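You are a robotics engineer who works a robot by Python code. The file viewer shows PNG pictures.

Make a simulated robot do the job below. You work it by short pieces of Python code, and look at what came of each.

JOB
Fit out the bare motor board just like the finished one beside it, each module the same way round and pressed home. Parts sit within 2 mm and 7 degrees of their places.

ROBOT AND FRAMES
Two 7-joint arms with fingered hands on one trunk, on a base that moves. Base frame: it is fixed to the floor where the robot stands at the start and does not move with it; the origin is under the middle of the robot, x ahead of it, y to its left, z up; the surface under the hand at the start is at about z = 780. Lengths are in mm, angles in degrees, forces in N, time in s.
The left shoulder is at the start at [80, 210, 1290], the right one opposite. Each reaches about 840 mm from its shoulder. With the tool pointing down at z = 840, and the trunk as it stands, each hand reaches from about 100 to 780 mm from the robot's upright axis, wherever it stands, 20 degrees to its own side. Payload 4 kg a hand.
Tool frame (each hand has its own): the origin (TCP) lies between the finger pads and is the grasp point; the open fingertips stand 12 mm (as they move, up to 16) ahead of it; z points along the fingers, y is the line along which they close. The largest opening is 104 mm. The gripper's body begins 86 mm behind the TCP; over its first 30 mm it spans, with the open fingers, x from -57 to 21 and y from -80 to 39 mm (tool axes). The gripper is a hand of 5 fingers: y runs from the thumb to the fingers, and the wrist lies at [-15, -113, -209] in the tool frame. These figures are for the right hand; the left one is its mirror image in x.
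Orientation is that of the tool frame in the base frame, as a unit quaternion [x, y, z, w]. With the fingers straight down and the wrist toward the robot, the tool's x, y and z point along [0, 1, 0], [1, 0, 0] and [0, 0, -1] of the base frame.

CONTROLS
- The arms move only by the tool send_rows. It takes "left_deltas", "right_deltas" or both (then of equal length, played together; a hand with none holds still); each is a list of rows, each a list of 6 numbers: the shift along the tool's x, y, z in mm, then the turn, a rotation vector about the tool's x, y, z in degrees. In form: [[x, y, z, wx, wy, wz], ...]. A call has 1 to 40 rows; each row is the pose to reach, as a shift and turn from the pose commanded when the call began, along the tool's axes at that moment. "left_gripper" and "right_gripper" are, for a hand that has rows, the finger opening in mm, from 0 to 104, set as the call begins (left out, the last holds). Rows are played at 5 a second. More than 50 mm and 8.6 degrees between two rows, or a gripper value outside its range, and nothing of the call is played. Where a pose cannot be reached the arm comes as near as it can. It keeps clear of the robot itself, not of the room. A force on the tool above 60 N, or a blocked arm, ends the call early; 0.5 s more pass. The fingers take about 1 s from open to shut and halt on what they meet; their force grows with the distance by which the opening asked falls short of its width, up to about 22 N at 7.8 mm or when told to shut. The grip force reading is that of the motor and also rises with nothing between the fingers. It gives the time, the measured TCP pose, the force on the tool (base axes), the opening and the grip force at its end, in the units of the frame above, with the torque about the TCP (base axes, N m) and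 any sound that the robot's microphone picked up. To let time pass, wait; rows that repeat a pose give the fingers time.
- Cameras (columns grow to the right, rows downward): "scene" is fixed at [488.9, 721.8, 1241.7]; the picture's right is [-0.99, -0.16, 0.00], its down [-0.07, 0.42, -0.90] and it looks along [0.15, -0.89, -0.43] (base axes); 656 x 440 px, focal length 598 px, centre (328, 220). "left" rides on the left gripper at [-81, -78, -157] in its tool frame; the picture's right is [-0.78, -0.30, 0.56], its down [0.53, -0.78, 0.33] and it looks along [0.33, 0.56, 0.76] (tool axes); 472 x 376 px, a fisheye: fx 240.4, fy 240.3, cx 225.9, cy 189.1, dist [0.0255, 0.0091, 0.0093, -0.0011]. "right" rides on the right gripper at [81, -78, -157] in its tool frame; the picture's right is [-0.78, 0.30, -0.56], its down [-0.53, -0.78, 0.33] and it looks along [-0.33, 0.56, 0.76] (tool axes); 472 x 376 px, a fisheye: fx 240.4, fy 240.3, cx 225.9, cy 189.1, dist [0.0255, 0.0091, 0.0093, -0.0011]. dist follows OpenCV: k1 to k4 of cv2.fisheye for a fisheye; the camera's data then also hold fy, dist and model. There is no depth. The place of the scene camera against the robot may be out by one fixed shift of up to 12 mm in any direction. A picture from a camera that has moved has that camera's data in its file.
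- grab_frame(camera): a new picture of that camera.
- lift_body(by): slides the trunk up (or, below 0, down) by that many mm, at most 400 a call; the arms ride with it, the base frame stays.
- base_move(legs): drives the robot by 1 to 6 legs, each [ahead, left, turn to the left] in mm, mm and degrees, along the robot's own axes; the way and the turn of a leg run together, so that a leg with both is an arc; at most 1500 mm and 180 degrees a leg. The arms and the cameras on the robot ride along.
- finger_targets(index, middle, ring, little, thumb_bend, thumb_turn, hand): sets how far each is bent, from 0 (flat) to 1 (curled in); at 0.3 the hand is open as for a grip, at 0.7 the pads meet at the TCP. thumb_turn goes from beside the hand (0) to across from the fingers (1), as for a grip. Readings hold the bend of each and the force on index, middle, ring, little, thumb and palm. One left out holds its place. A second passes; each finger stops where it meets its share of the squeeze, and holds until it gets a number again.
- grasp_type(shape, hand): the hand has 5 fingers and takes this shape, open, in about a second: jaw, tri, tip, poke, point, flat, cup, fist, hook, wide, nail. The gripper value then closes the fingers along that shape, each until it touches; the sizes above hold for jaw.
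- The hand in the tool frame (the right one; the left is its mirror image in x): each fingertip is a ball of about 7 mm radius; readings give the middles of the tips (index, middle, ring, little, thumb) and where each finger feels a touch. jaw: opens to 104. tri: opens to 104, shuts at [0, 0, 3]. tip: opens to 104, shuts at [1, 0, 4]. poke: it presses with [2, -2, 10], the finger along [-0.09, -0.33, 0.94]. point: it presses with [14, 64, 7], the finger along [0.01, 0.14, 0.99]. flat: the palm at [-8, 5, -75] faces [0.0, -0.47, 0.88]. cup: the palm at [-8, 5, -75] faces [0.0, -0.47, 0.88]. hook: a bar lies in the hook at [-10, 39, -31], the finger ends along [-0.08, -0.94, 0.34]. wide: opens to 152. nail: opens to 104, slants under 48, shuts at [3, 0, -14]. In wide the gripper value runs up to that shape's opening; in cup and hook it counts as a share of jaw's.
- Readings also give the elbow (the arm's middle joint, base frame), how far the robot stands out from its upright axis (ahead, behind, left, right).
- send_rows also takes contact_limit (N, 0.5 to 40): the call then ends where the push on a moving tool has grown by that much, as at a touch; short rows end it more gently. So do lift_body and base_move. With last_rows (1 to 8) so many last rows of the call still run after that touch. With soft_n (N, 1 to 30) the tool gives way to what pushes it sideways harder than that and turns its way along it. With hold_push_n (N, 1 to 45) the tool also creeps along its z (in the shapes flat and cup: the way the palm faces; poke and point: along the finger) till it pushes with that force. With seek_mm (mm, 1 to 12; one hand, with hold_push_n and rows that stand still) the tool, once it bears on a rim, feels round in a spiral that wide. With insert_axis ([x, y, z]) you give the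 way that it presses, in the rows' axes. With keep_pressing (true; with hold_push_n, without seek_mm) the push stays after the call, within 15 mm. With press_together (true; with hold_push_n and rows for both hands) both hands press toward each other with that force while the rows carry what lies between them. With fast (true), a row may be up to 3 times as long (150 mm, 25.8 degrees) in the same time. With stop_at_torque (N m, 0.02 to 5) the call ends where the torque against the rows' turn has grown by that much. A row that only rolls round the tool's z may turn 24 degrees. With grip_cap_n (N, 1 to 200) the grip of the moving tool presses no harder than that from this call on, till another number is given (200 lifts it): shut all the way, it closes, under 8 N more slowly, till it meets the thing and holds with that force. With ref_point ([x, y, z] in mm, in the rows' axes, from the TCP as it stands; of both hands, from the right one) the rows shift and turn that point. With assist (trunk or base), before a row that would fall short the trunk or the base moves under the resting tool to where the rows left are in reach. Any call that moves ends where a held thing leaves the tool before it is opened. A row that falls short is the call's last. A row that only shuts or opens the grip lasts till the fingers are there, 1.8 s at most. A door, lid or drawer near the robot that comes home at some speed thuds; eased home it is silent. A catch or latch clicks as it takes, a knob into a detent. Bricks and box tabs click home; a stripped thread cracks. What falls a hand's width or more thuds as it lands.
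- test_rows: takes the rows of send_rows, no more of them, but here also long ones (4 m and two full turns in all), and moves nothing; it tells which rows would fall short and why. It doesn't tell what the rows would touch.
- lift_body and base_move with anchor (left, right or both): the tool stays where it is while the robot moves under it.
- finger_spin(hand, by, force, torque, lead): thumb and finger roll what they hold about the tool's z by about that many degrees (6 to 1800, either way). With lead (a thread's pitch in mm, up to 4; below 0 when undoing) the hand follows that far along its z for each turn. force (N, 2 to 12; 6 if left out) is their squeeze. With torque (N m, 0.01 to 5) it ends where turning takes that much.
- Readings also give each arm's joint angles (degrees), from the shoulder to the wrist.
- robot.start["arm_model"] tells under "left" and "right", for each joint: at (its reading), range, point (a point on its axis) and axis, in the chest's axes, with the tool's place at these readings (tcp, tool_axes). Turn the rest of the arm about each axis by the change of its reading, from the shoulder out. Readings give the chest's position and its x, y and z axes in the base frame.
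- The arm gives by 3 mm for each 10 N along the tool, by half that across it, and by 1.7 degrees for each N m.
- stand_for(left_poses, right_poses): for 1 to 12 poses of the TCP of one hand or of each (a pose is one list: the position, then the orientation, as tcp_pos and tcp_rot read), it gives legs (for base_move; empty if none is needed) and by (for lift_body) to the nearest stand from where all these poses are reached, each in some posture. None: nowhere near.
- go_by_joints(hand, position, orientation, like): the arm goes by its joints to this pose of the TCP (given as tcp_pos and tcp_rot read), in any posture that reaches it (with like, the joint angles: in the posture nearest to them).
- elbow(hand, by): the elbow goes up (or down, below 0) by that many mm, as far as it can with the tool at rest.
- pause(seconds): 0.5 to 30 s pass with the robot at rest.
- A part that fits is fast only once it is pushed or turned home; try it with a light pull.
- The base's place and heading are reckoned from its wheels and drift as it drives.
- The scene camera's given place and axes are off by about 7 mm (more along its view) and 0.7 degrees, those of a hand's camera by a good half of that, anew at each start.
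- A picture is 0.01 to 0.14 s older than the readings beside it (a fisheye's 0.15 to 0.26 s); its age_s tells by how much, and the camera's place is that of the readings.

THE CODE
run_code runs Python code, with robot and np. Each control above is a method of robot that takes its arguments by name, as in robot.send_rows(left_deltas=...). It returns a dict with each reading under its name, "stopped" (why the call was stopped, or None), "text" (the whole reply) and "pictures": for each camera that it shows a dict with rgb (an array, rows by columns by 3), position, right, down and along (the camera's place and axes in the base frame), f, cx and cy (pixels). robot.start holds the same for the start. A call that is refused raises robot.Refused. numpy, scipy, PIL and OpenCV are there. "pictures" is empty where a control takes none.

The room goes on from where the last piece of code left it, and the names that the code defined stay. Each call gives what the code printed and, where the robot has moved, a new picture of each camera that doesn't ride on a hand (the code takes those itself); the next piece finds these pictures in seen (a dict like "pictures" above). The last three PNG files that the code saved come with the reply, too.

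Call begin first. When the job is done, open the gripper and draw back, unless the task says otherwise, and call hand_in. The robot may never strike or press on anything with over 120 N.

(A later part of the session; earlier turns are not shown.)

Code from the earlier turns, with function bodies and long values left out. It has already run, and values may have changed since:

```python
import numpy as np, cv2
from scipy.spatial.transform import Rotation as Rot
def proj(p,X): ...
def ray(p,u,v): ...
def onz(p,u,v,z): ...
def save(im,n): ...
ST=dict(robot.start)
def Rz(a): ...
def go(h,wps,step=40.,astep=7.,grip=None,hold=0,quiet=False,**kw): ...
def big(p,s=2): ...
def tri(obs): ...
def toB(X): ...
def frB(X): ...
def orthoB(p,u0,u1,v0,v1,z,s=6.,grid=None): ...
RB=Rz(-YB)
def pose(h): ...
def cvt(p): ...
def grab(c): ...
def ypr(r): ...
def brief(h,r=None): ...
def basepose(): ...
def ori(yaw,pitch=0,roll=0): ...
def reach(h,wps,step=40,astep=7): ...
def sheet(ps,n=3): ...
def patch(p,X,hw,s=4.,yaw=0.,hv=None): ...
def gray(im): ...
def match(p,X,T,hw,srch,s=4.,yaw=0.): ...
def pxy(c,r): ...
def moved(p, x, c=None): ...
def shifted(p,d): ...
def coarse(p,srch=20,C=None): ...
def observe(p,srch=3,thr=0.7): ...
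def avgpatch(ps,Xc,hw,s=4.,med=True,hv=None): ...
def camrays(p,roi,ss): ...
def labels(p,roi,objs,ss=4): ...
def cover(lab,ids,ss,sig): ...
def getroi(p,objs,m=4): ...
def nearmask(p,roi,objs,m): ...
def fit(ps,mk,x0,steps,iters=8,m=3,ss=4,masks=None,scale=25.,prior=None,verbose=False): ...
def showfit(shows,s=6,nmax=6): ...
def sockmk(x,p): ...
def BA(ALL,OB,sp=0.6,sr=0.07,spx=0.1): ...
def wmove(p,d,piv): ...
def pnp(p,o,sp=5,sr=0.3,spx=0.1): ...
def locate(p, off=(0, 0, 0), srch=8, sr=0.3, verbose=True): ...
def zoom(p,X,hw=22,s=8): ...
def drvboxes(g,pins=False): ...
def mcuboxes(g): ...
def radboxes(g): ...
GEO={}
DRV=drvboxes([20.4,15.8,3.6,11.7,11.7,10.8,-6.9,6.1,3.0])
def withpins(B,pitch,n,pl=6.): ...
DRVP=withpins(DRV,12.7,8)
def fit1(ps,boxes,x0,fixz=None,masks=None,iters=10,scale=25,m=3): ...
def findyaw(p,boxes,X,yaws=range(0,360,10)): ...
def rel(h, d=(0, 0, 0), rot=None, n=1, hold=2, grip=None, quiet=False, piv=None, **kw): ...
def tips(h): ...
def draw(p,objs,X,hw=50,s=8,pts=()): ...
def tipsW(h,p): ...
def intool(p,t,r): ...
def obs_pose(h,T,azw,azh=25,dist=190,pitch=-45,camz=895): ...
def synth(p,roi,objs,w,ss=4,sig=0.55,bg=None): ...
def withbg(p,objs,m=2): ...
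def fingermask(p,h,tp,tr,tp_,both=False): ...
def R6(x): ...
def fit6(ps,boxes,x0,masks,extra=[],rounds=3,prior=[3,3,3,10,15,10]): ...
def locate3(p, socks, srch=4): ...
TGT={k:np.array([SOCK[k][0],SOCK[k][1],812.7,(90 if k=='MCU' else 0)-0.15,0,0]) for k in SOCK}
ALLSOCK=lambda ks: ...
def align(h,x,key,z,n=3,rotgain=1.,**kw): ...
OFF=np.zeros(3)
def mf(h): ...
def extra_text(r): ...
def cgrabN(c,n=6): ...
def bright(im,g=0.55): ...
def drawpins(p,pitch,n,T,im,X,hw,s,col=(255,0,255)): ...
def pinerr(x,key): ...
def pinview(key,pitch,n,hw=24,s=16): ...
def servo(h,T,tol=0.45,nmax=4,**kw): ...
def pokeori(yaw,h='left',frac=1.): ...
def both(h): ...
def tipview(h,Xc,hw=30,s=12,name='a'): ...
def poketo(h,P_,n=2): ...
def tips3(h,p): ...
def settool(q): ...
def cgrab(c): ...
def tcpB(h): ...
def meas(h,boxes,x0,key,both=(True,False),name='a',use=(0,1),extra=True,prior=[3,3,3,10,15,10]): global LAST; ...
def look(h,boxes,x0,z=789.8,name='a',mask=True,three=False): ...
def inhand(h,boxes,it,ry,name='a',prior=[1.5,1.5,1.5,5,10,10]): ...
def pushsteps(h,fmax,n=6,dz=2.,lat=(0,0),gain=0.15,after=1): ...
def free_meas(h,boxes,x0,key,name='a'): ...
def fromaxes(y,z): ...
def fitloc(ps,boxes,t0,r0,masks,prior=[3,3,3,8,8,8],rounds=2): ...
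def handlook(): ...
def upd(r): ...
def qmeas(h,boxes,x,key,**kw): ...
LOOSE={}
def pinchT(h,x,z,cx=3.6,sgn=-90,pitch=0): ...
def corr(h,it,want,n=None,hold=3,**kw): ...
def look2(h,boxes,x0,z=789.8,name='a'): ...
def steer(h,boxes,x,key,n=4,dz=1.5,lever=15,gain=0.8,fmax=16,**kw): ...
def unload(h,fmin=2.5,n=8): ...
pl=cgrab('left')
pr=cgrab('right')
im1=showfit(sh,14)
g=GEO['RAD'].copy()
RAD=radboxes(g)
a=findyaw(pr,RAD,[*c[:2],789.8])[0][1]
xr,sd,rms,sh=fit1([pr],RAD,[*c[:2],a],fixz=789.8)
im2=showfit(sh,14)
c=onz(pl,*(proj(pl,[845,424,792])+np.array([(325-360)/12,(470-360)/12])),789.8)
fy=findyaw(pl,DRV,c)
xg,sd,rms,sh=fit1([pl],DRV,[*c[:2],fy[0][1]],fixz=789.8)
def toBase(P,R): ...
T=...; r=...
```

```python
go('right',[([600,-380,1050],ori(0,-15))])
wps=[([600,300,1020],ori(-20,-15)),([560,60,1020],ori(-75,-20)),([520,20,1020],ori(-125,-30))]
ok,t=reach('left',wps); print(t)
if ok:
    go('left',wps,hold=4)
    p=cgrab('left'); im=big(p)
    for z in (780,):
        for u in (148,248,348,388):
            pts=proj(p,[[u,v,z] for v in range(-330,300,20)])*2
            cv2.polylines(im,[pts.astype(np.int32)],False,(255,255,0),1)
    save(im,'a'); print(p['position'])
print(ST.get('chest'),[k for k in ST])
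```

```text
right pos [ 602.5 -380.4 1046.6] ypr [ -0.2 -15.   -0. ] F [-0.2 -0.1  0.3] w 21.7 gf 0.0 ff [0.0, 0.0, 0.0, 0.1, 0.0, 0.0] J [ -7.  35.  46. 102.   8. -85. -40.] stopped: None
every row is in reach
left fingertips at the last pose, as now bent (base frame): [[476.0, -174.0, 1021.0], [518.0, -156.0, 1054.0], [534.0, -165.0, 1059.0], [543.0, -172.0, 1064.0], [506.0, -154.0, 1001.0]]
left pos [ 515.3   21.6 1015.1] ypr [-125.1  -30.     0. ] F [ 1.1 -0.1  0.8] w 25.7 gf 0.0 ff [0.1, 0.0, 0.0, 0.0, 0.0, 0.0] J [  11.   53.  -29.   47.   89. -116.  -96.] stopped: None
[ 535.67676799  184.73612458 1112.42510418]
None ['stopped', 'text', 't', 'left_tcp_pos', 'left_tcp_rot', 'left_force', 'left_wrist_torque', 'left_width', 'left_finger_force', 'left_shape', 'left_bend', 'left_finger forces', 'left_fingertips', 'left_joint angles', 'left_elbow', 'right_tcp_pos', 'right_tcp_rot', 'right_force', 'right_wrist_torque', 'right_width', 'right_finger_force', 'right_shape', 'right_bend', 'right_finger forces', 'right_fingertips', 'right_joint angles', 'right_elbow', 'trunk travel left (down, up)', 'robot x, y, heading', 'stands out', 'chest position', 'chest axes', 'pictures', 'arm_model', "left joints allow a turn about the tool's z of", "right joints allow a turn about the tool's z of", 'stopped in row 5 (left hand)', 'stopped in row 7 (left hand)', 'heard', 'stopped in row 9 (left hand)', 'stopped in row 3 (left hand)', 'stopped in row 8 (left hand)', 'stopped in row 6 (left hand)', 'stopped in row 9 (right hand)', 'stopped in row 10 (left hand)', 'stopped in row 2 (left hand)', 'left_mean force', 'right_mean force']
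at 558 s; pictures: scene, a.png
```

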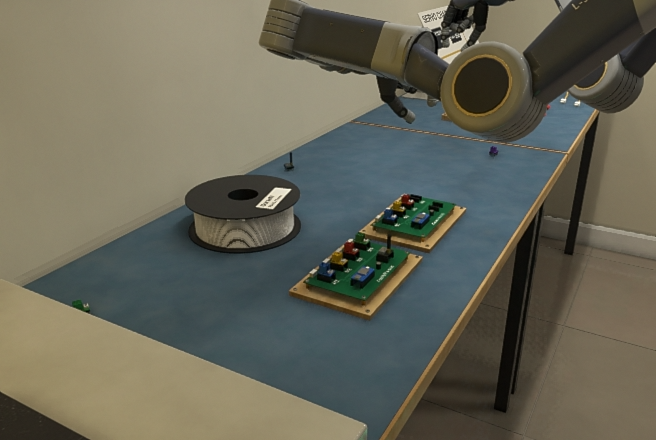

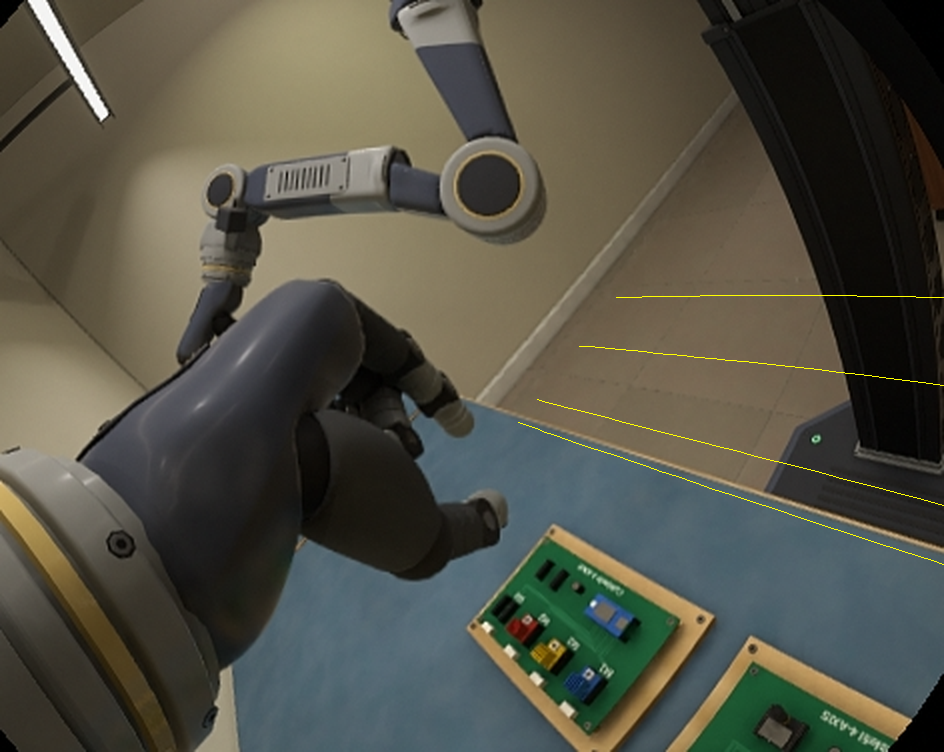

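```python
for px in[(705,35),(780,200),(820,296),(858,450),(943,470),(795,425),(770,485),(800,5)]:
    d=ray(p,px[0]/2,px[1]/2)
    print(px,[(p['position']+d*((v-p['position'][1])/d[1])).round(0).tolist() for v in(-27,-90,-130,-280)])
print(ST['chest position'],ST['trunk travel left (down, up)'])
```

```text
(705, 35) [[130.0, -27.0, 1055.0], [9.0, -90.0, 1038.0], [-68.0, -130.0, 1027.0], [-355.0, -280.0, 986.0]]
(780, 200) [[145.0, -27.0, 894.0], [29.0, -90.0, 829.0], [-44.0, -130.0, 788.0], [-321.0, -280.0, 633.0]]
(820, 296) [[136.0, -27.0, 769.0], [17.0, -90.0, 667.0], [-58.0, -130.0, 602.0], [-341.0, -280.0, 359.0]]
(858, 450) [[136.0, -27.0, 493.0], [17.0, -90.0, 309.0], [-58.0, -130.0, 192.0], [-341.0, -280.0, -247.0]]
(943, 470) [[-417.0, -27.0, -373.0], [-701.0, -90.0, -815.0], [-881.0, -130.0, -1096.0], [-1556.0, -280.0, -2148.0]]
(795, 425) [[261.0, -27.0, 708.0], [180.0, -90.0, 588.0], [128.0, -130.0, 511.0], [-66.0, -280.0, 225.0]]
(770, 485) [[329.0, -27.0, 698.0], [267.0, -90.0, 574.0], [228.0, -130.0, 496.0], [81.0, -280.0, 202.0]]
(800, 5) [[-142.0, -27.0, 1003.0], [-344.0, -90.0, 970.0], [-472.0, -130.0, 949.0], [-952.0, -280.0, 871.0]]
[41.3, -46.7, 1292.6] [-668.0, 172.0]
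at 558 s; pictures: none, as the robot has not moved
```

```python
go('left',[([560,60,1020],ori(-75,-20)),([560,250,1020],ori(-28,0))],hold=1)
print(RB.apply(ST['left_elbow']),RB.apply(ST['right_elbow']))
r=upd(robot.base_move(legs=[[150,95,0]])); print(extra_text(r),r['stopped'],basepose())
r=upd(robot.lift_body(by=-80)); brief('left'); brief('right')
print(RB.apply(ST['left_elbow']),RB.apply(ST['right_elbow']))
pl=cgrab('left'); pr=cgrab('right')
save(np.hstack([big(pl),big(pr)]),'a')
```

```text
left pos [ 563.   249.5 1019.2] ypr [-28.   -0.2   0.3] F [ 0.9 -0.7  0.1] w 25.7 gf 0.1 ff [0.0, 0.1, 0.0, 0.0, 0.0, 0.0] J [ 43.  35. -29.  97.  40. -94. -28.] stopped: None
[ 237.19577316  293.7030221  1038.6       ] [ 288.788194   -204.95147964 1038.9       ]
[] None (array([199.7,  72.5]), 0.3)
left pos [716.  345.1 940.4] ypr [-28.1  -0.2   0.3] F [ 0.5 -0.5 -0.5] w 25.7 gf 0.0 ff [0.1, 0.1, 0.0, 0.0, 0.0, 0.1] J [ 43.  35. -29.  97.  40. -94. -28.] stopped: None
right pos [ 753.3 -284.   967.7] ypr [ -0.2 -15.   -0.1] F [0.2 0.5 0.4] w 21.7 gf 0.1 ff [0.0, 0.1, 0.0, 0.0, 0.1, 0.1] J [ -7.  35.  46. 102.   8. -85. -40.] stopped: None
[389.7593457  391.54680747 959.        ] [ 441.67204056 -108.80399159  961.2       ]
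at 566 s; pictures: scene, a.png
```

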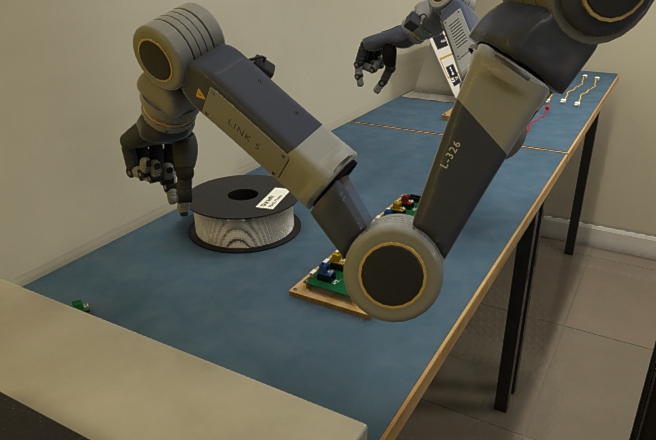

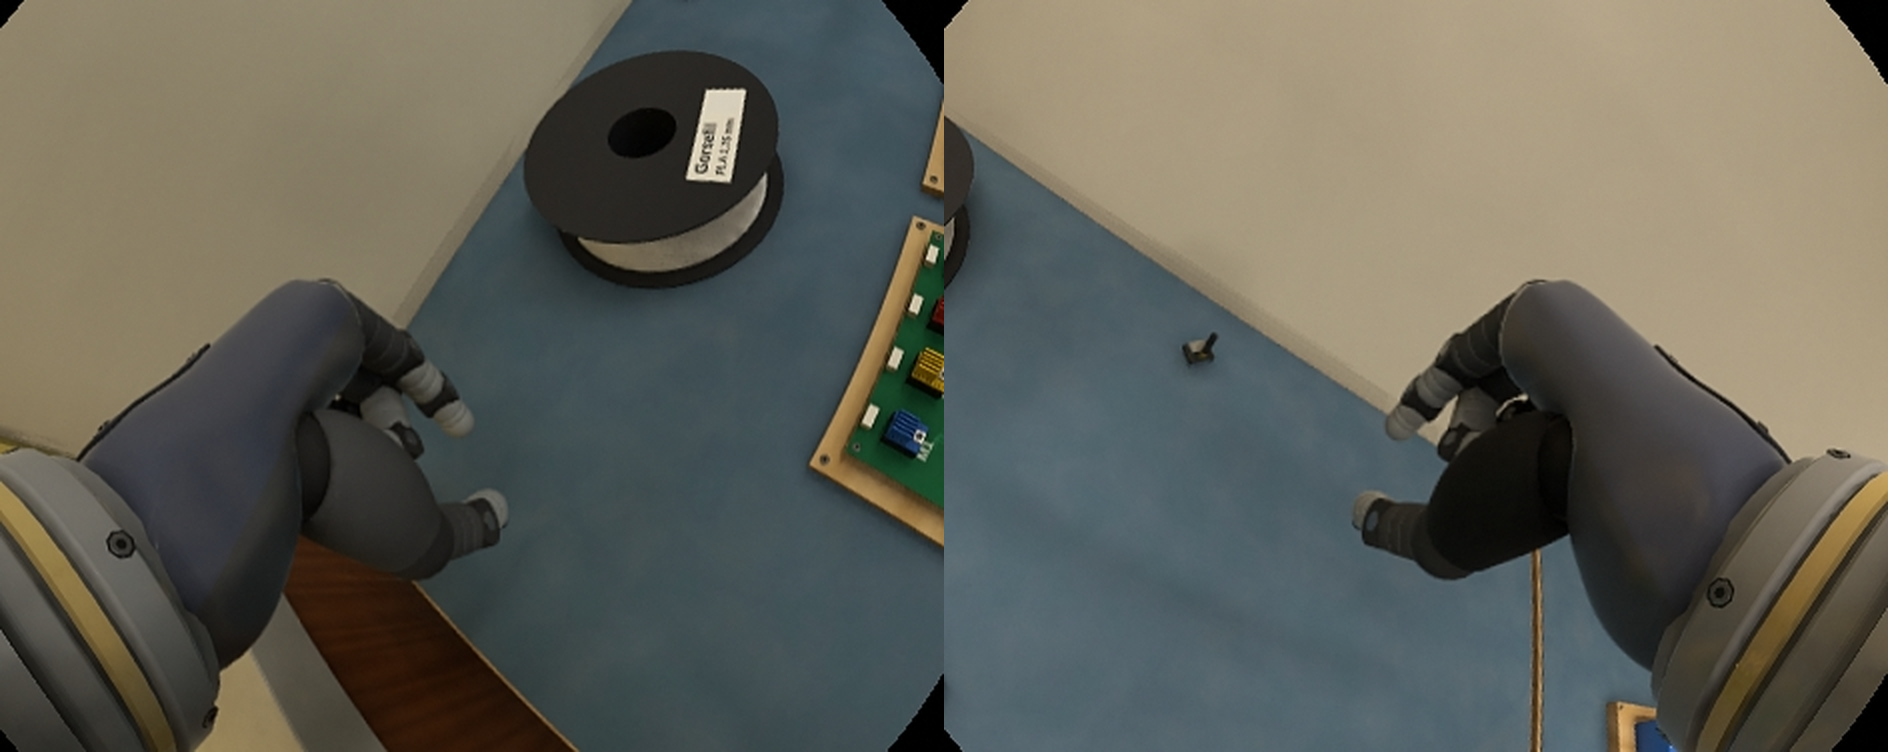

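```python
im=bright(big(pl),.7)
for v,z,c in((476,780,(255,255,0)),(540,912,(255,0,255)),(540,874,(0,255,255)),(520,912,(255,0,0))):
    pts=proj(pl,[[u,v,z] for u in range(450,980,20)])*2
    cv2.polylines(im,[pts.astype(np.int32)],False,c,1)
save(im[400:,:700],'a')
ps=grab('scene'); im=big(ps)
for v,z,c in((476,780,(255,255,0)),(540,912,(255,0,255)),(520,912,(255,0,0))):
    pts=proj(ps,[[u,v,z] for u in range(350,980,20)])*2
    cv2.polylines(im,[pts.astype(np.int32)],False,c,1)
save(im,'b')
```

```text
at 566 s; pictures: a.png, b.png
```

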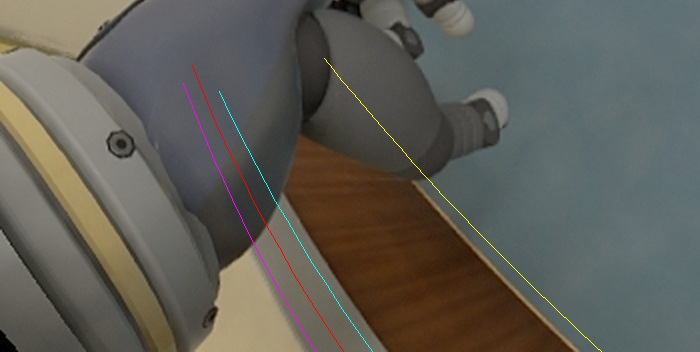

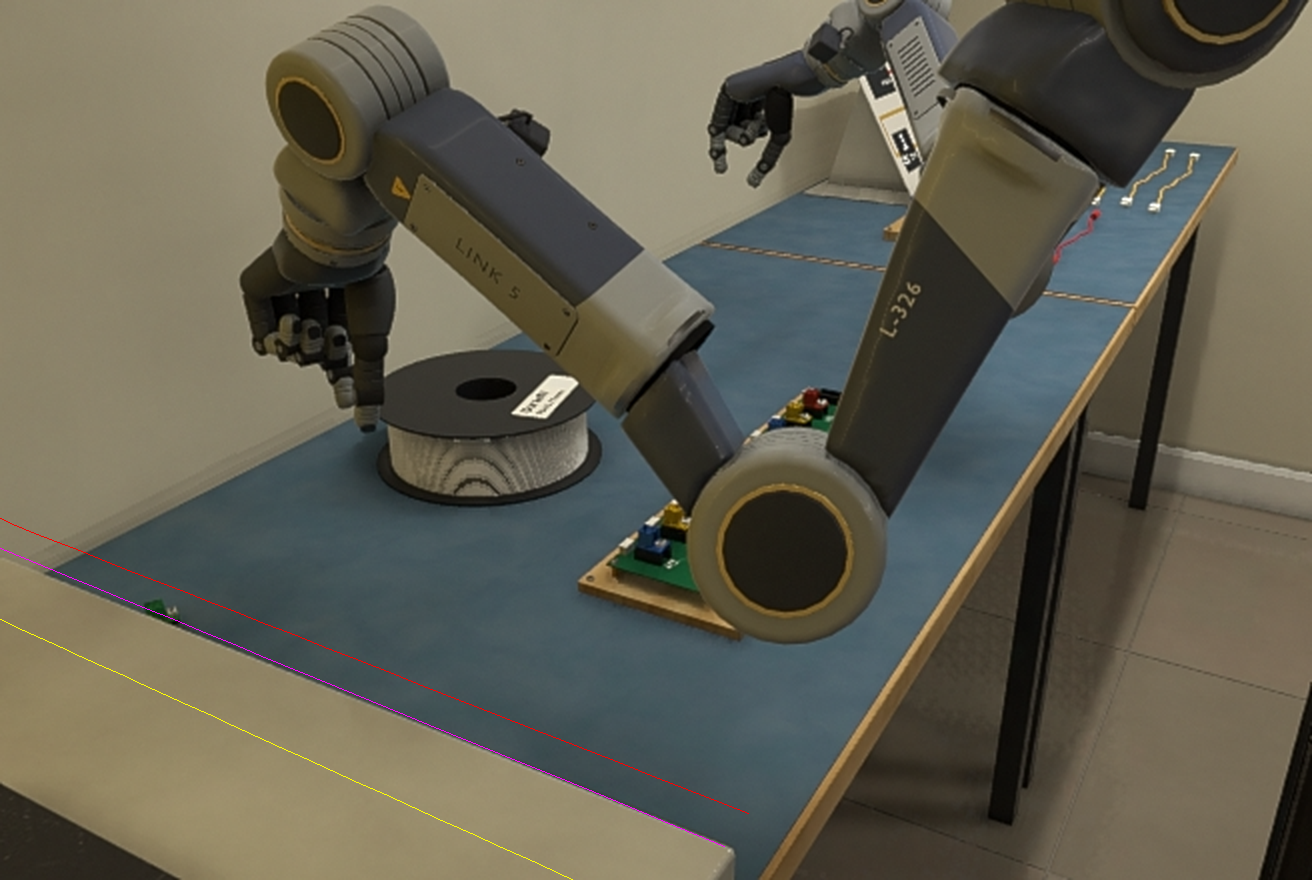

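```python
xg=LOOSE['green']
def lean(r,a): return r*Rot.from_rotvec([0,np.radians(a),0])
r=lean(ori(xg[2]-88),8); print('body dir',r.apply([0,0,-1]).round(2))
T=np.array([*xg[:2],799.3])+Rz(xg[2]).apply([2,0,0])
print(reach('left',[(T+[-20,-20,110],r),(T+[0,0,50],r),(T,r)]))
go('left',[(T+[-20,-25,110],r),(T+[0,-10,60],r)],hold=4,contact_limit=10)
print(RB.apply(ST['left_elbow']))
p=cgrab('left'); save(big(p),'b'); save(bright(draw(p,[(DRV[:1],np.array([*xg[:2],789.8]),Rz(xg[2]))],[*xg[:2],790],50,8),.7),'a')
```

```text
body dir [-0.07 -0.12  0.99]
(True, 'every row is in reach\nleft fingertips at the last pose, as now bent (base frame): [[948.0, 94.0, 796.0], [934.0, 113.0, 847.0], [942.0, 126.0, 859.0], [949.0, 133.0, 866.0], [921.0, 125.0, 797.0]]')
left pos [835.1 421.2 859.1] ypr [-28.   -0.2   7.8] F [ 0.2 -0.6 -0.1] w 25.7 gf 0.0 ff [0.0, 0.0, 0.0, 0.0, 0.0, 0.1] J [ 36.  46. -27.  59.  39. -68. -45.] stopped: None
[440.14696009 405.0278429  992.9       ]
at 574 s; pictures: scene, b.png, a.png
```

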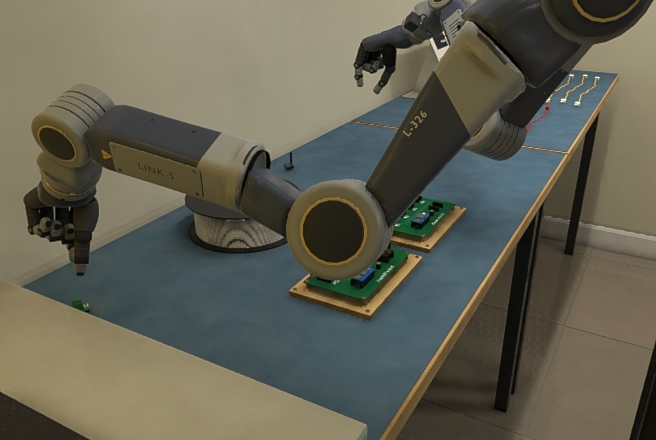

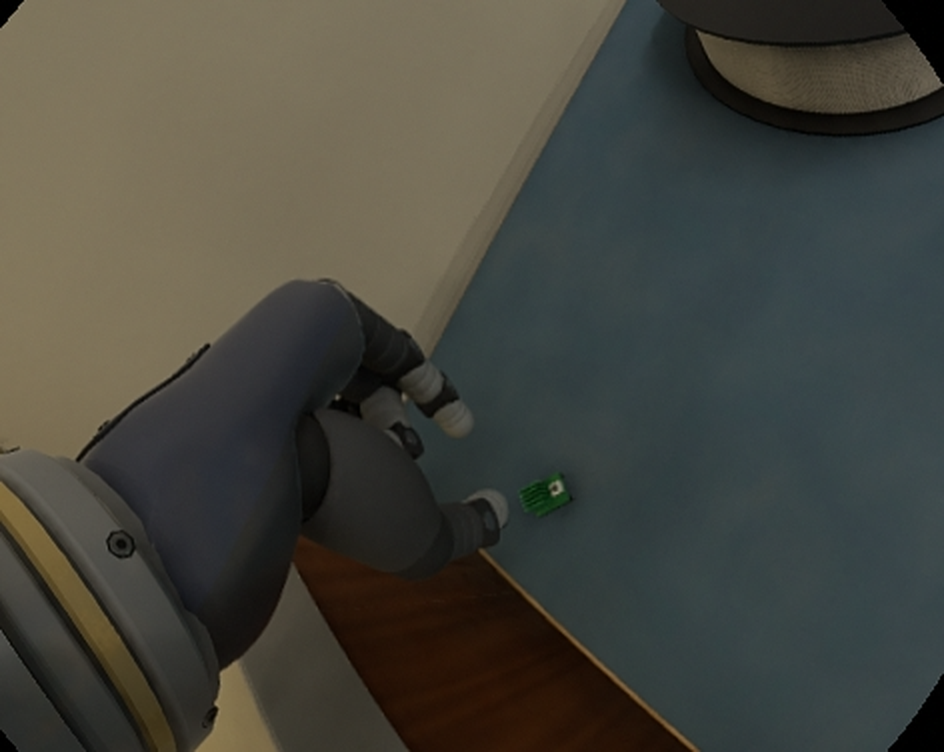

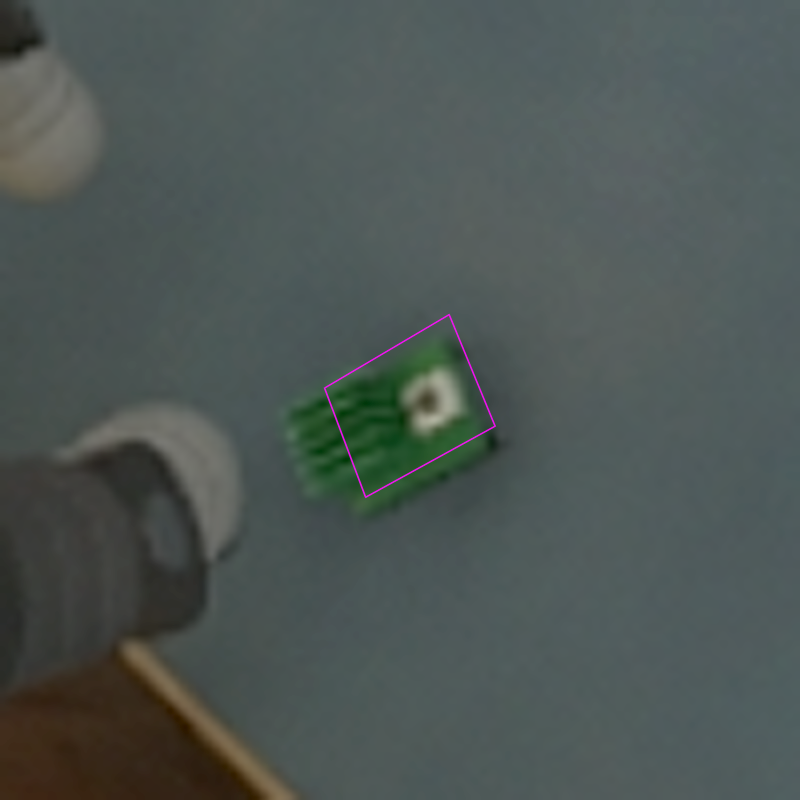

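```python
x,it,p=look('left',DRV,[xg[0]-1,xg[1]+2,xg[2]])
want=np.array([-3.0,-0.5,9.2]); up=pose('left')[1].inv().apply([0,0,-1])
corr('left',it,want+up*25,contact_limit=6)
x,it,p=look('left',DRV,x)
corr('left',it,want+up*8,contact_limit=6)
x,it,p=look('left',DRV,x)
save(big(p),'b')
```

```text
module [833.25 432.9   59.43] rms 4.4 in tool [-1.46 -5.54 70.48] rel yaw 87.3
left pos [834.7 433.9 825.1] ypr [-28.   -0.2   7.8] F [0.2 0.2 0.3] w 25.7 gf 0.0 ff [0.0, 0.0, 0.0, 0.1, 0.0, 0.0] J [ 36.  45. -27.  54.  41. -64. -50.] stopped: None
module [833.84 432.6   59.71] rms 5.1 in tool [-6.39 -0.08 34.48] rel yaw 87.7
left pos [836.6 432.3 807.5] ypr [-28.   -0.2   7.8] F [ 0.7 -0.6 -0.4] w 25.7 gf 0.1 ff [0.1, 0.1, 0.1, 0.1, 0.1, 0.0] J [ 36.  44. -26.  51.  41. -61. -52.] stopped: None
module [833.4  433.02  59.6 ] rms 4.8 in tool [-3.73 -0.95 17.1 ] rel yaw 87.5
at 578 s; pictures: scene, a.png, b.png
```

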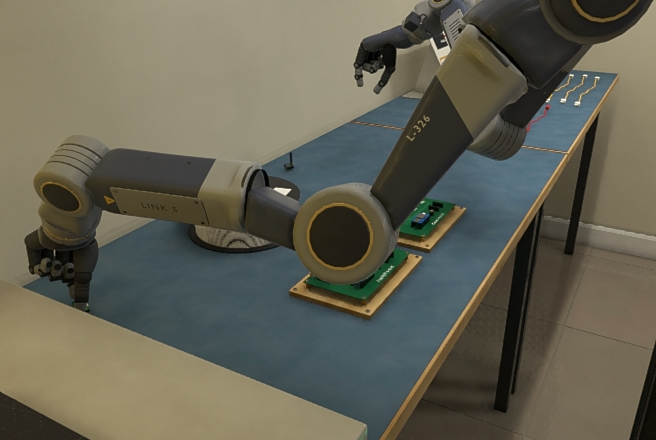

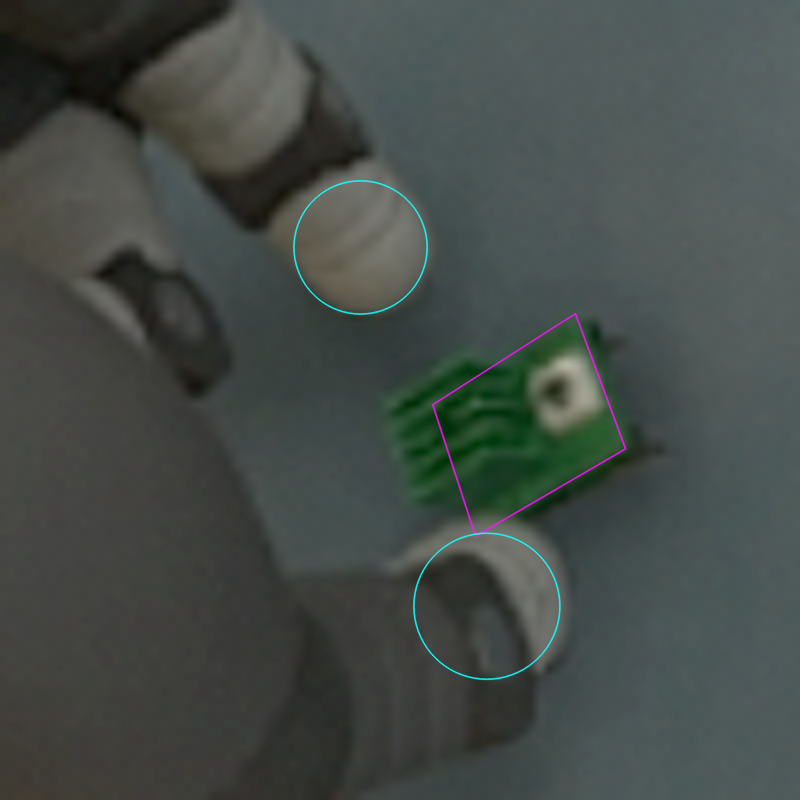

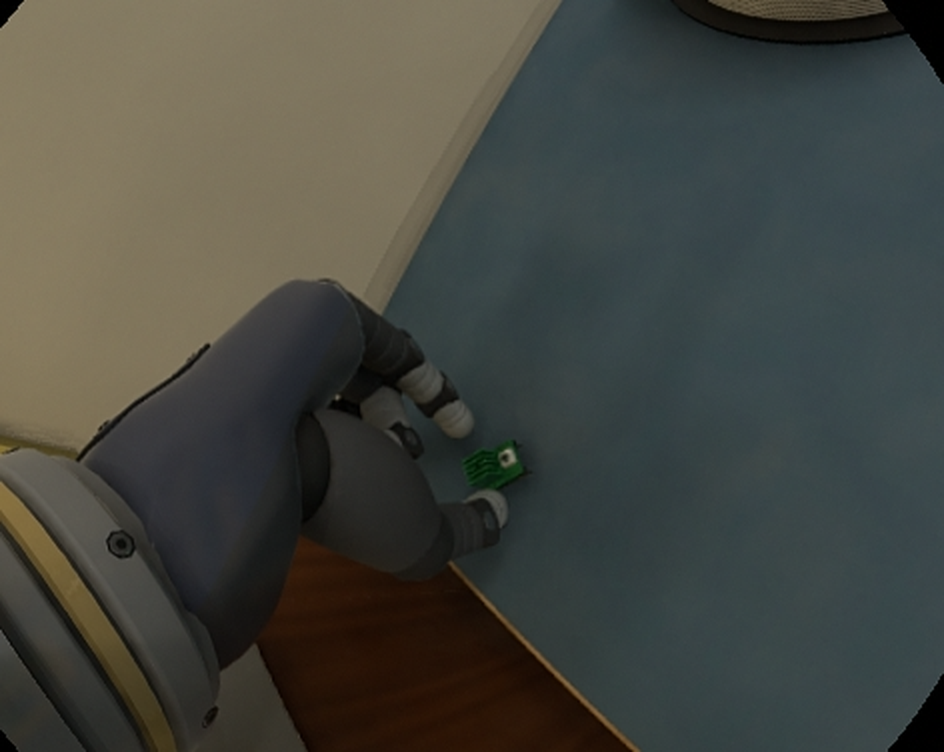

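```python
corr('left',it,want,contact_limit=6)
x,it,p=look('left',DRV,x)
if np.abs(it-want).max()<1.8:
    rel('left',[0,0,0],n=1,hold=8,grip=0,grip_cap_n=6)
    print(tips('left'),ST.get('left_touch'))
    r=rel('left',[0,0,24],n=3,hold=3); print(extra_text(r))
    p=cgrab('left'); save(bright(draw(p,[],p['tp'],50,8,tipsW('left',p)),.7),'b')
```

```text
left pos [835.7 434.  797.7] ypr [-28.   -0.2   7.8] F [ 1.   0.3 -0.6] w 25.7 gf 0.1 ff [0.0, 0.1, 0.0, 0.0, 0.0, 0.0] J [ 35.  44. -26.  50.  41. -60. -53.] stopped: None
module [834.53 431.97  59.24] rms 4.7 in tool [-3.48 -0.57  8.05] rel yaw 87.1
left pos [836.  434.7 798.2] ypr [-28.   -0.2   7.8] F [ 1.1 -0.1  1.3] w 5.4 gf 5.5 ff [6.4, 0.1, 0.0, 0.0, 5.9, 0.0] J [ 35.  44. -26.  50.  41. -60. -53.] stopped: None
[[ -1.1   7.7   5. ]
 [ -0.2 -14.2   3. ]] [[-0.4, 3.9, 5.1], None, None, None, [-1.4, -8.2, 3.7]]
left pos [836.1 433.  821.8] ypr [-28.   -0.2   7.8] F [-0.2  0.   0.4] w 5.4 gf 5.9 ff [5.9, 0.0, 0.1, 0.0, 5.8, 0.0] J [ 37.  45. -28.  53.  42. -63. -49.] stopped: None
[]
at 583 s; pictures: scene, a.png, b.png
```

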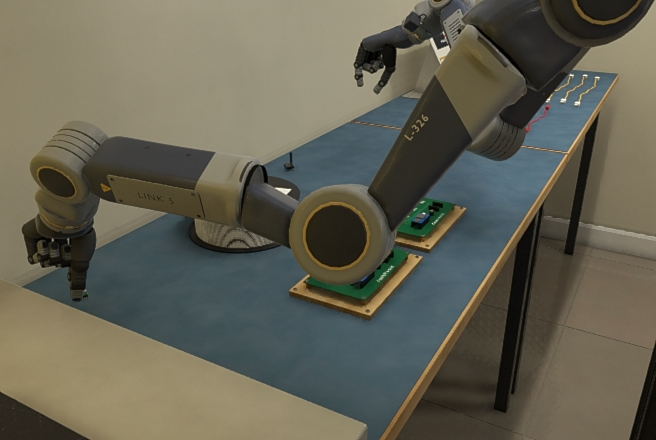

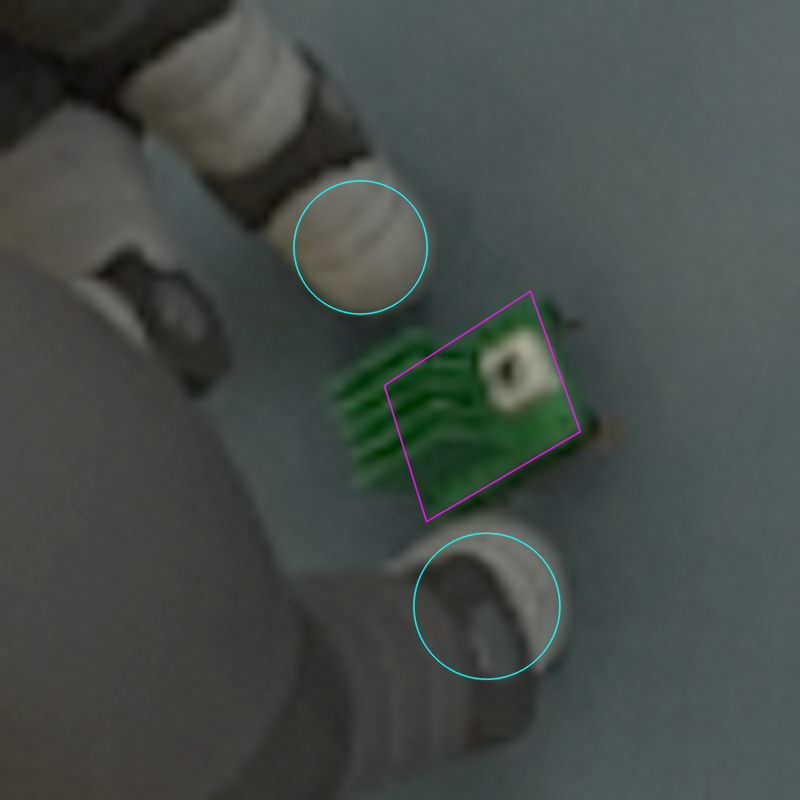

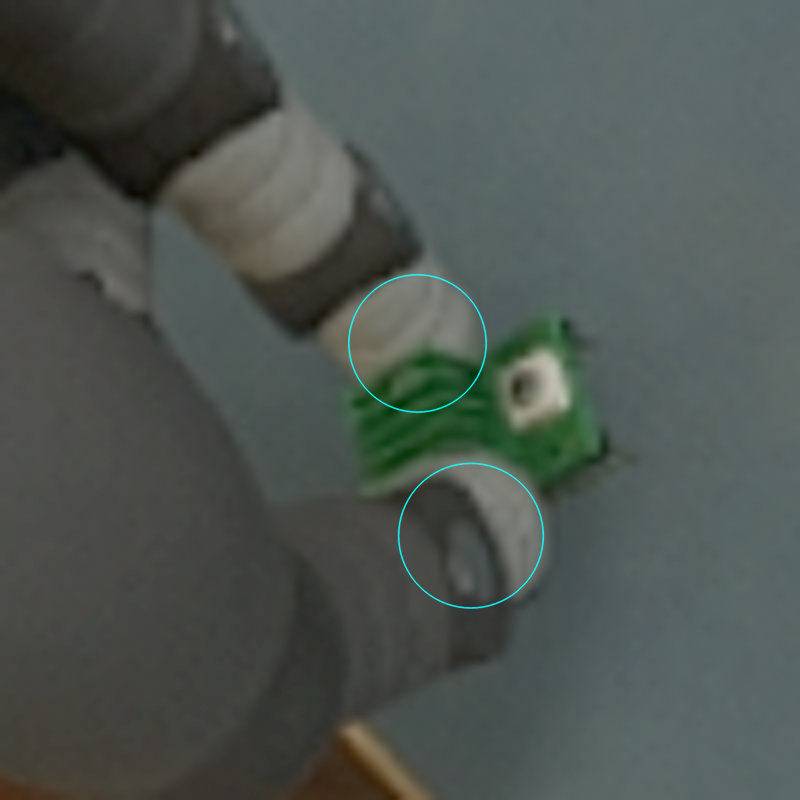

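```python
p0,r0=pose('left')
go('left',[(p0+[-10,-25,25],r0),([690,320,835],r0)],step=25,hold=1)
r=upd(robot.lift_body(by=80)); brief('left'); brief('right')
key='M4'
rl=lean(ori(-87),8)
print(reach('left',[([620,150,900],lean(ori(-55),8)),([575,-119,865],rl),([575,-119,820],rl)],step=30))
Po,Ro=obs_pose('right',TGT[key][:2],48,13,190)
print(reach('right',[(Po+[0,-70,80],Ro),(Po,Ro)]))
```

```text
left pos [691.1 321.9 834.8] ypr [-27.8   0.1   8.2] F [-0.1 -0.4  0. ] w 5.4 gf 6.1 ff [5.9, 0.1, 0.0, 0.0, 5.8, 0.1] J [ 44.  14. -34. 100.  24. -77. -38.] stopped: None
left pos [692.  323.4 914.2] ypr [-27.8   0.1   8.2] F [-0.1  0.4  0. ] w 5.4 gf 6.3 ff [5.9, 0.0, 0.1, 0.1, 5.8, 0.0] J [ 45.  14. -34. 100.  24. -77. -38.] stopped: None
right pos [ 753.5 -283.1 1046.8] ypr [ -0.1 -14.9  -0.1] F [ 0.3 -1.1  0.4] w 21.7 gf 0.0 ff [0.1, 0.0, 0.1, 0.0, 0.0, 0.0] J [ -7.  35.  46. 102.   8. -86. -40.] stopped: None
(True, 'every row is in reach\nleft fingertips at the last pose, as now bent (base frame): [[492.0, -324.0, 818.0], [496.0, -314.0, 882.0], [511.0, -317.0, 892.0], [522.0, -319.0, 897.0], [499.0, -303.0, 820.0]]')
(True, 'every row is in reach\nright fingertips at the last pose, as now bent (base frame): [[521.0, -434.0, 849.0], [472.0, -456.0, 869.0], [468.0, -473.0, 873.0], [465.0, -487.0, 876.0], [493.0, -441.0, 822.0]]')
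at 587 s; pictures: scene
```

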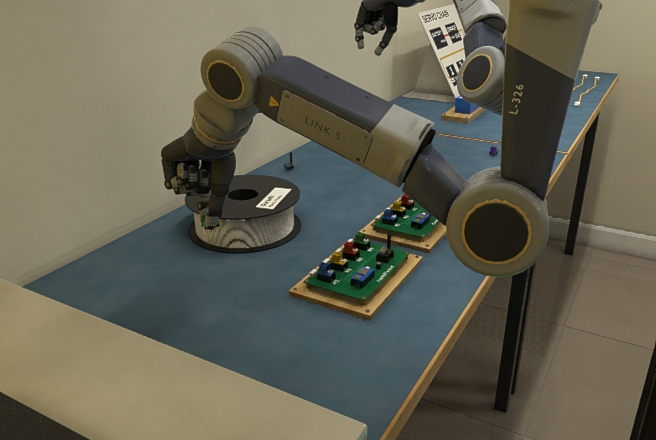

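```python
go('left',[([620,150,900],lean(ori(-55),8)),([575,-119,862],rl)],step=25,astep=6,hold=4)
print(RB.apply(ST['left_elbow']),ST.get('left_touch'))
cs=[]
for i in range(4):
    q=locate(cgrab('left'),off=OFF,srch=14,sr=0.8); cs.append(q['corr'])
print(np.mean(cs,0).round(2))
save(big(q),'b')
```

```text
left pos [ 573.  -118.3  863.3] ypr [-87.   -0.4   8.1] F [ 0.4 -0.2 -0.6] w 5.4 gf 6.2 ff [5.9, 0.0, 0.0, 0.1, 5.8, 0.1] J [-10.  32. -58.  76.  35. -57. -27.] stopped: None
[ 430.81356562  267.340161   1031.        ] [[-1.2, 2.9, 5.1], None, None, None, [-1.1, -8.2, 4.4]]
locate n 11 corr [-1.46 -3.06 -0.23 -0.17 -0.13  0.01] err 0.15 0.22
locate n 11 corr [-1.46 -3.06 -0.23 -0.18 -0.13  0.  ] err 0.15 0.22
locate n 11 corr [-1.46 -3.06 -0.23 -0.18 -0.12  0.  ] err 0.15 0.23
locate n 11 corr [-1.46 -3.06 -0.23 -0.17 -0.12  0.  ] err 0.15 0.23
[-1.46 -3.06 -0.23 -0.18 -0.13  0.  ]
at 592 s; pictures: scene, b.png
```

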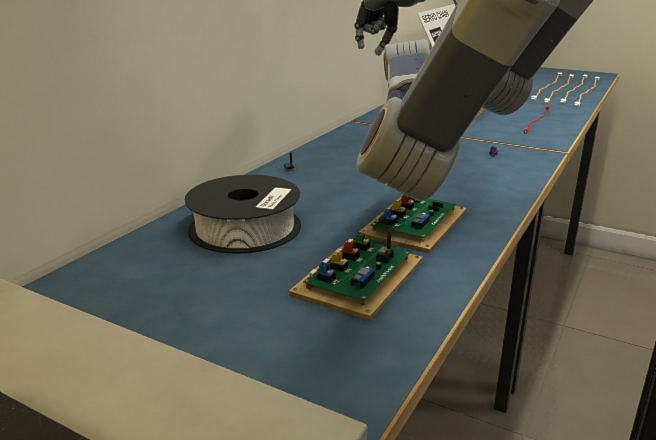

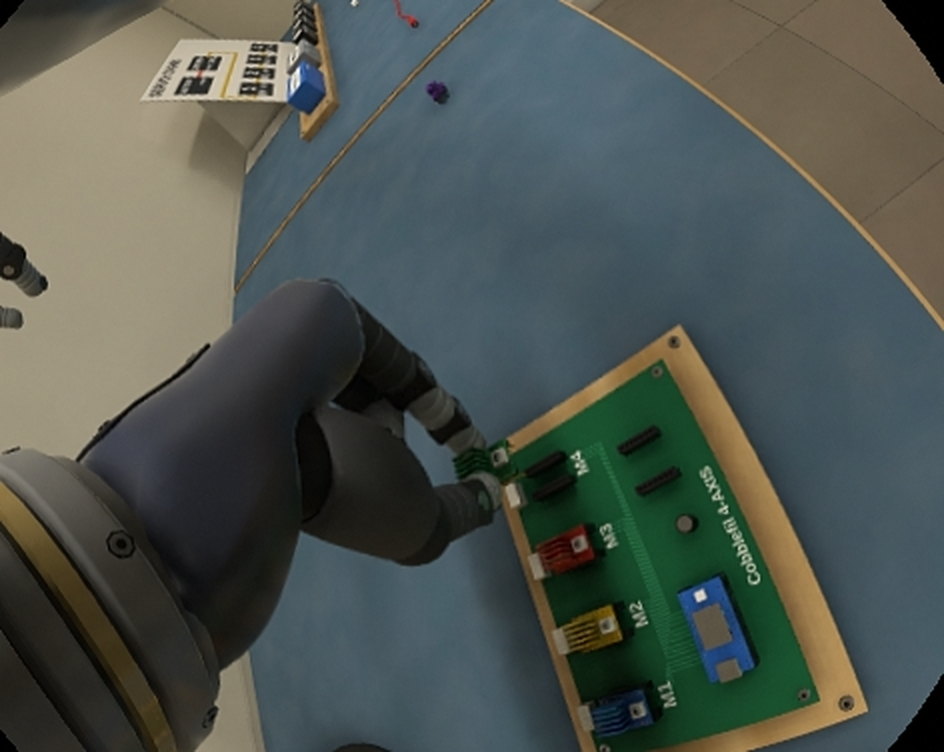

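```python
q=locate(cgrab('left'),off=OFF,srch=10,sr=0.07); OFF=np.array([*q['corr'][:2],0]); print(OFF)
go('right',[([700,-330,1000],ori(10,-25)),(Po-OFF+[0,-70,80],Ro),(Po-OFF,Ro)],hold=2)
print(RB.apply(ST['right_elbow']))
IT=np.array([-3.4,-2,9.5])
q=settool(q); T=np.array([*TGT[key][:2],829])-rl.apply(IT)
rel('left',T-q['tp'],n=3,hold=4)
x=meas('left',DRVP,[*TGT[key][:2],829,0,0,0],key)
save(np.hstack([big(q) for q in LAST['qs']]),'b')
```

```text
locate n 11 corr [-1.46 -3.06 -0.22 -0.04 -0.01 -0.  ] err 0.12 0.37
[-1.46035748 -3.06499527  0.        ]
right pos [ 626.5 -228.2  838.7] ypr [ 35.4 -45.1  -0.2] F [-1.6  0.3 -0.1] w 21.7 gf 0.0 ff [0.0, 0.1, 0.0, 0.0, 0.0, 0.0] J [   1.    4.   58.   68.   78.  -90. -111.] stopped: None
[ 295.63367374 -125.18219102  992.9       ]
left pos [ 575.5 -120.3  838.9] ypr [-87.   -0.4   8.1] F [-0.2 -0.3  0. ] w 3.4 gf 6.3 ff [5.9, 0.0, 0.0, 0.0, 6.0, 0.0] J [-11.  32. -58.  72.  36. -53. -29.] stopped: None
locate n 11 corr [-1.06 -1.07  0.44 -0.05 -0.13 -0.05] err 0.14 0.28
 feats ['M1', 'M2', 'M3', 'M4'] [-1.08  2.94 -0.58 -0.    0.   -0.01] [0.05 0.06 0.04 0.03]
module [ 572.15 -119.56  829.06   -0.69    1.95    2.35] err [ 0.99 -0.48 16.36 -0.54  1.95  2.35] pins [ 0.65 -0.06 10.67] rms 6.9 tcp [ 574.61 -121.69  838.71] in tool [-3.69 -2.31  9.21]
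at 597 s; pictures: scene, a.png, b.png
```

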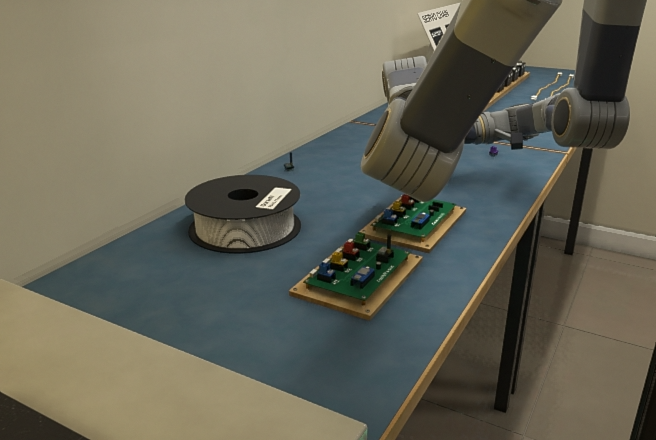

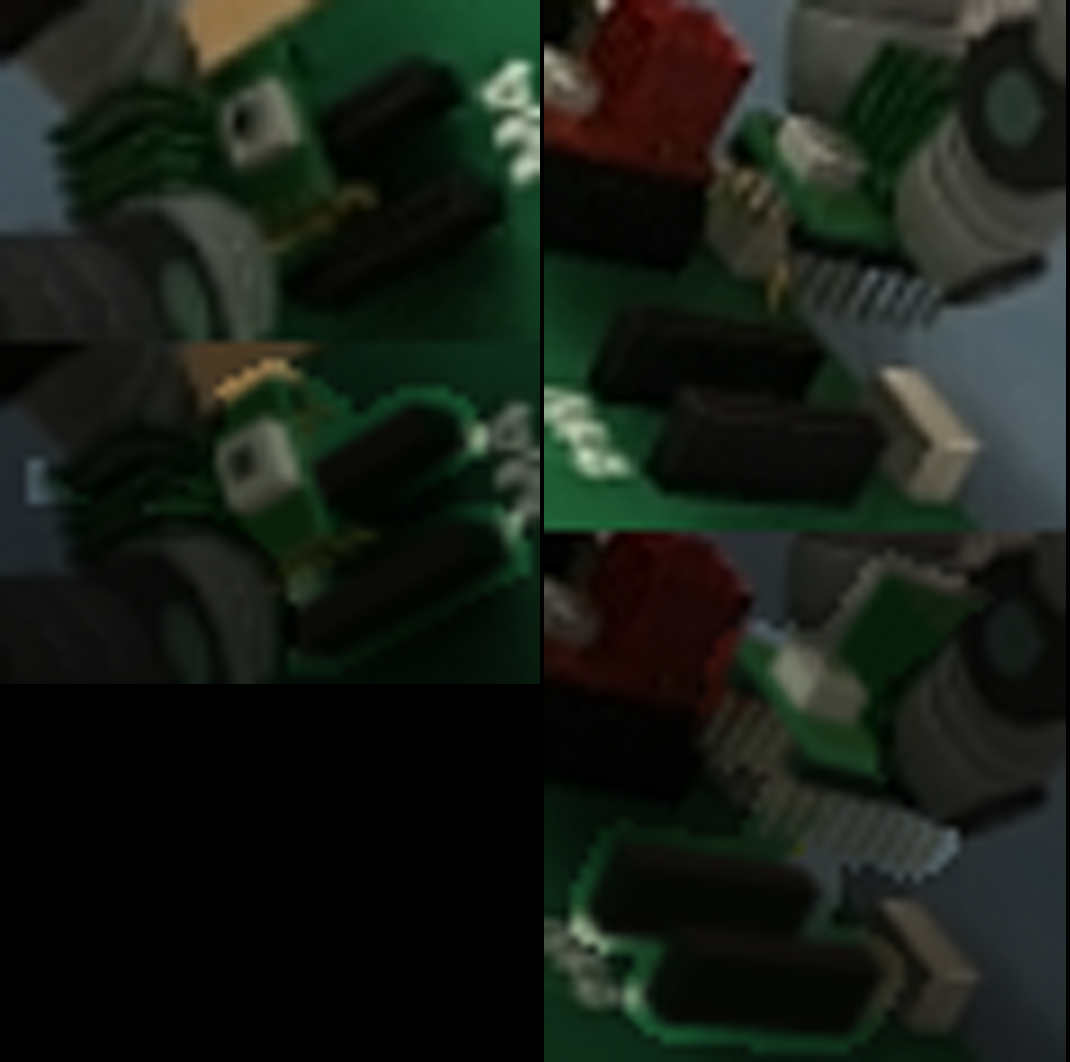

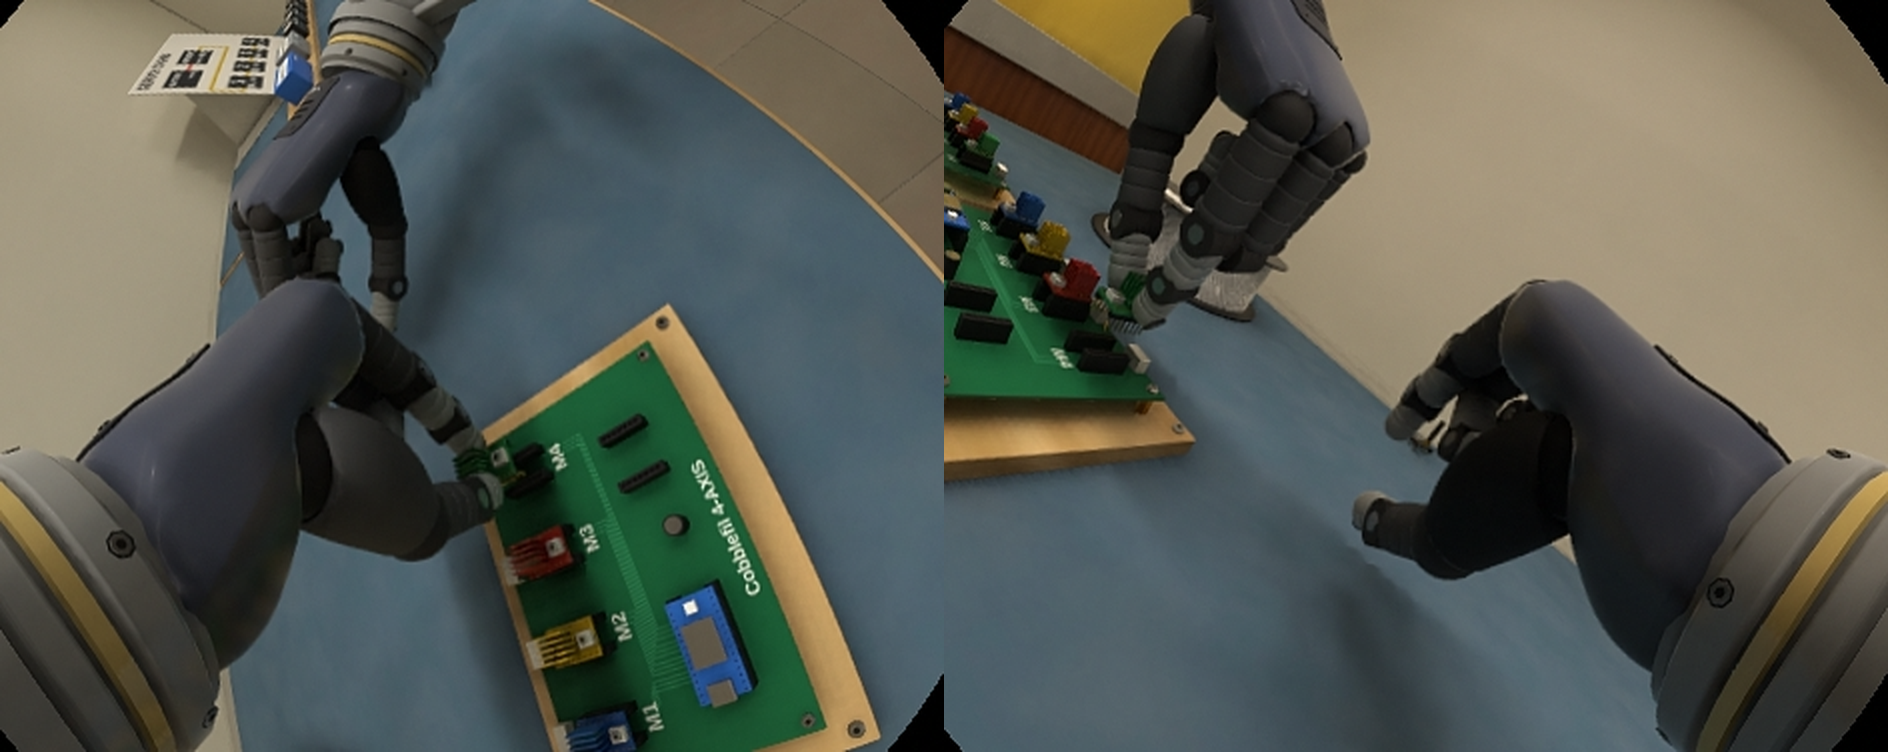

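```python
OFF=np.array([-1.6,-1.2,0])
x=align('left',x,key,824,hold=3,quiet=True,rotgain=0.8)
x=qmeas('left',DRVP,x,key)
x=align('left',x,key,821,n=2,hold=3,quiet=True,rotgain=0.5)
x=qmeas('left',DRVP,x,key)
save(pinview(key,12.7,8),'b'); print(mf('left'))
```

```text
err [-0.13 -0.77 11.64 -1.04  0.77 -0.57] pins [-0.27 -0.86  5.94] tcp [ 573.1 -121.2  834.4]
   err [-0.26  0.01  7.69 -0.67  0.3  -0.06] pins [-0.31 -0.    1.99] tcp [ 572.5 -120.5  831. ]
[ 0.3 -0.3  0.1]
at 600 s; pictures: scene, a.png, b.png
```

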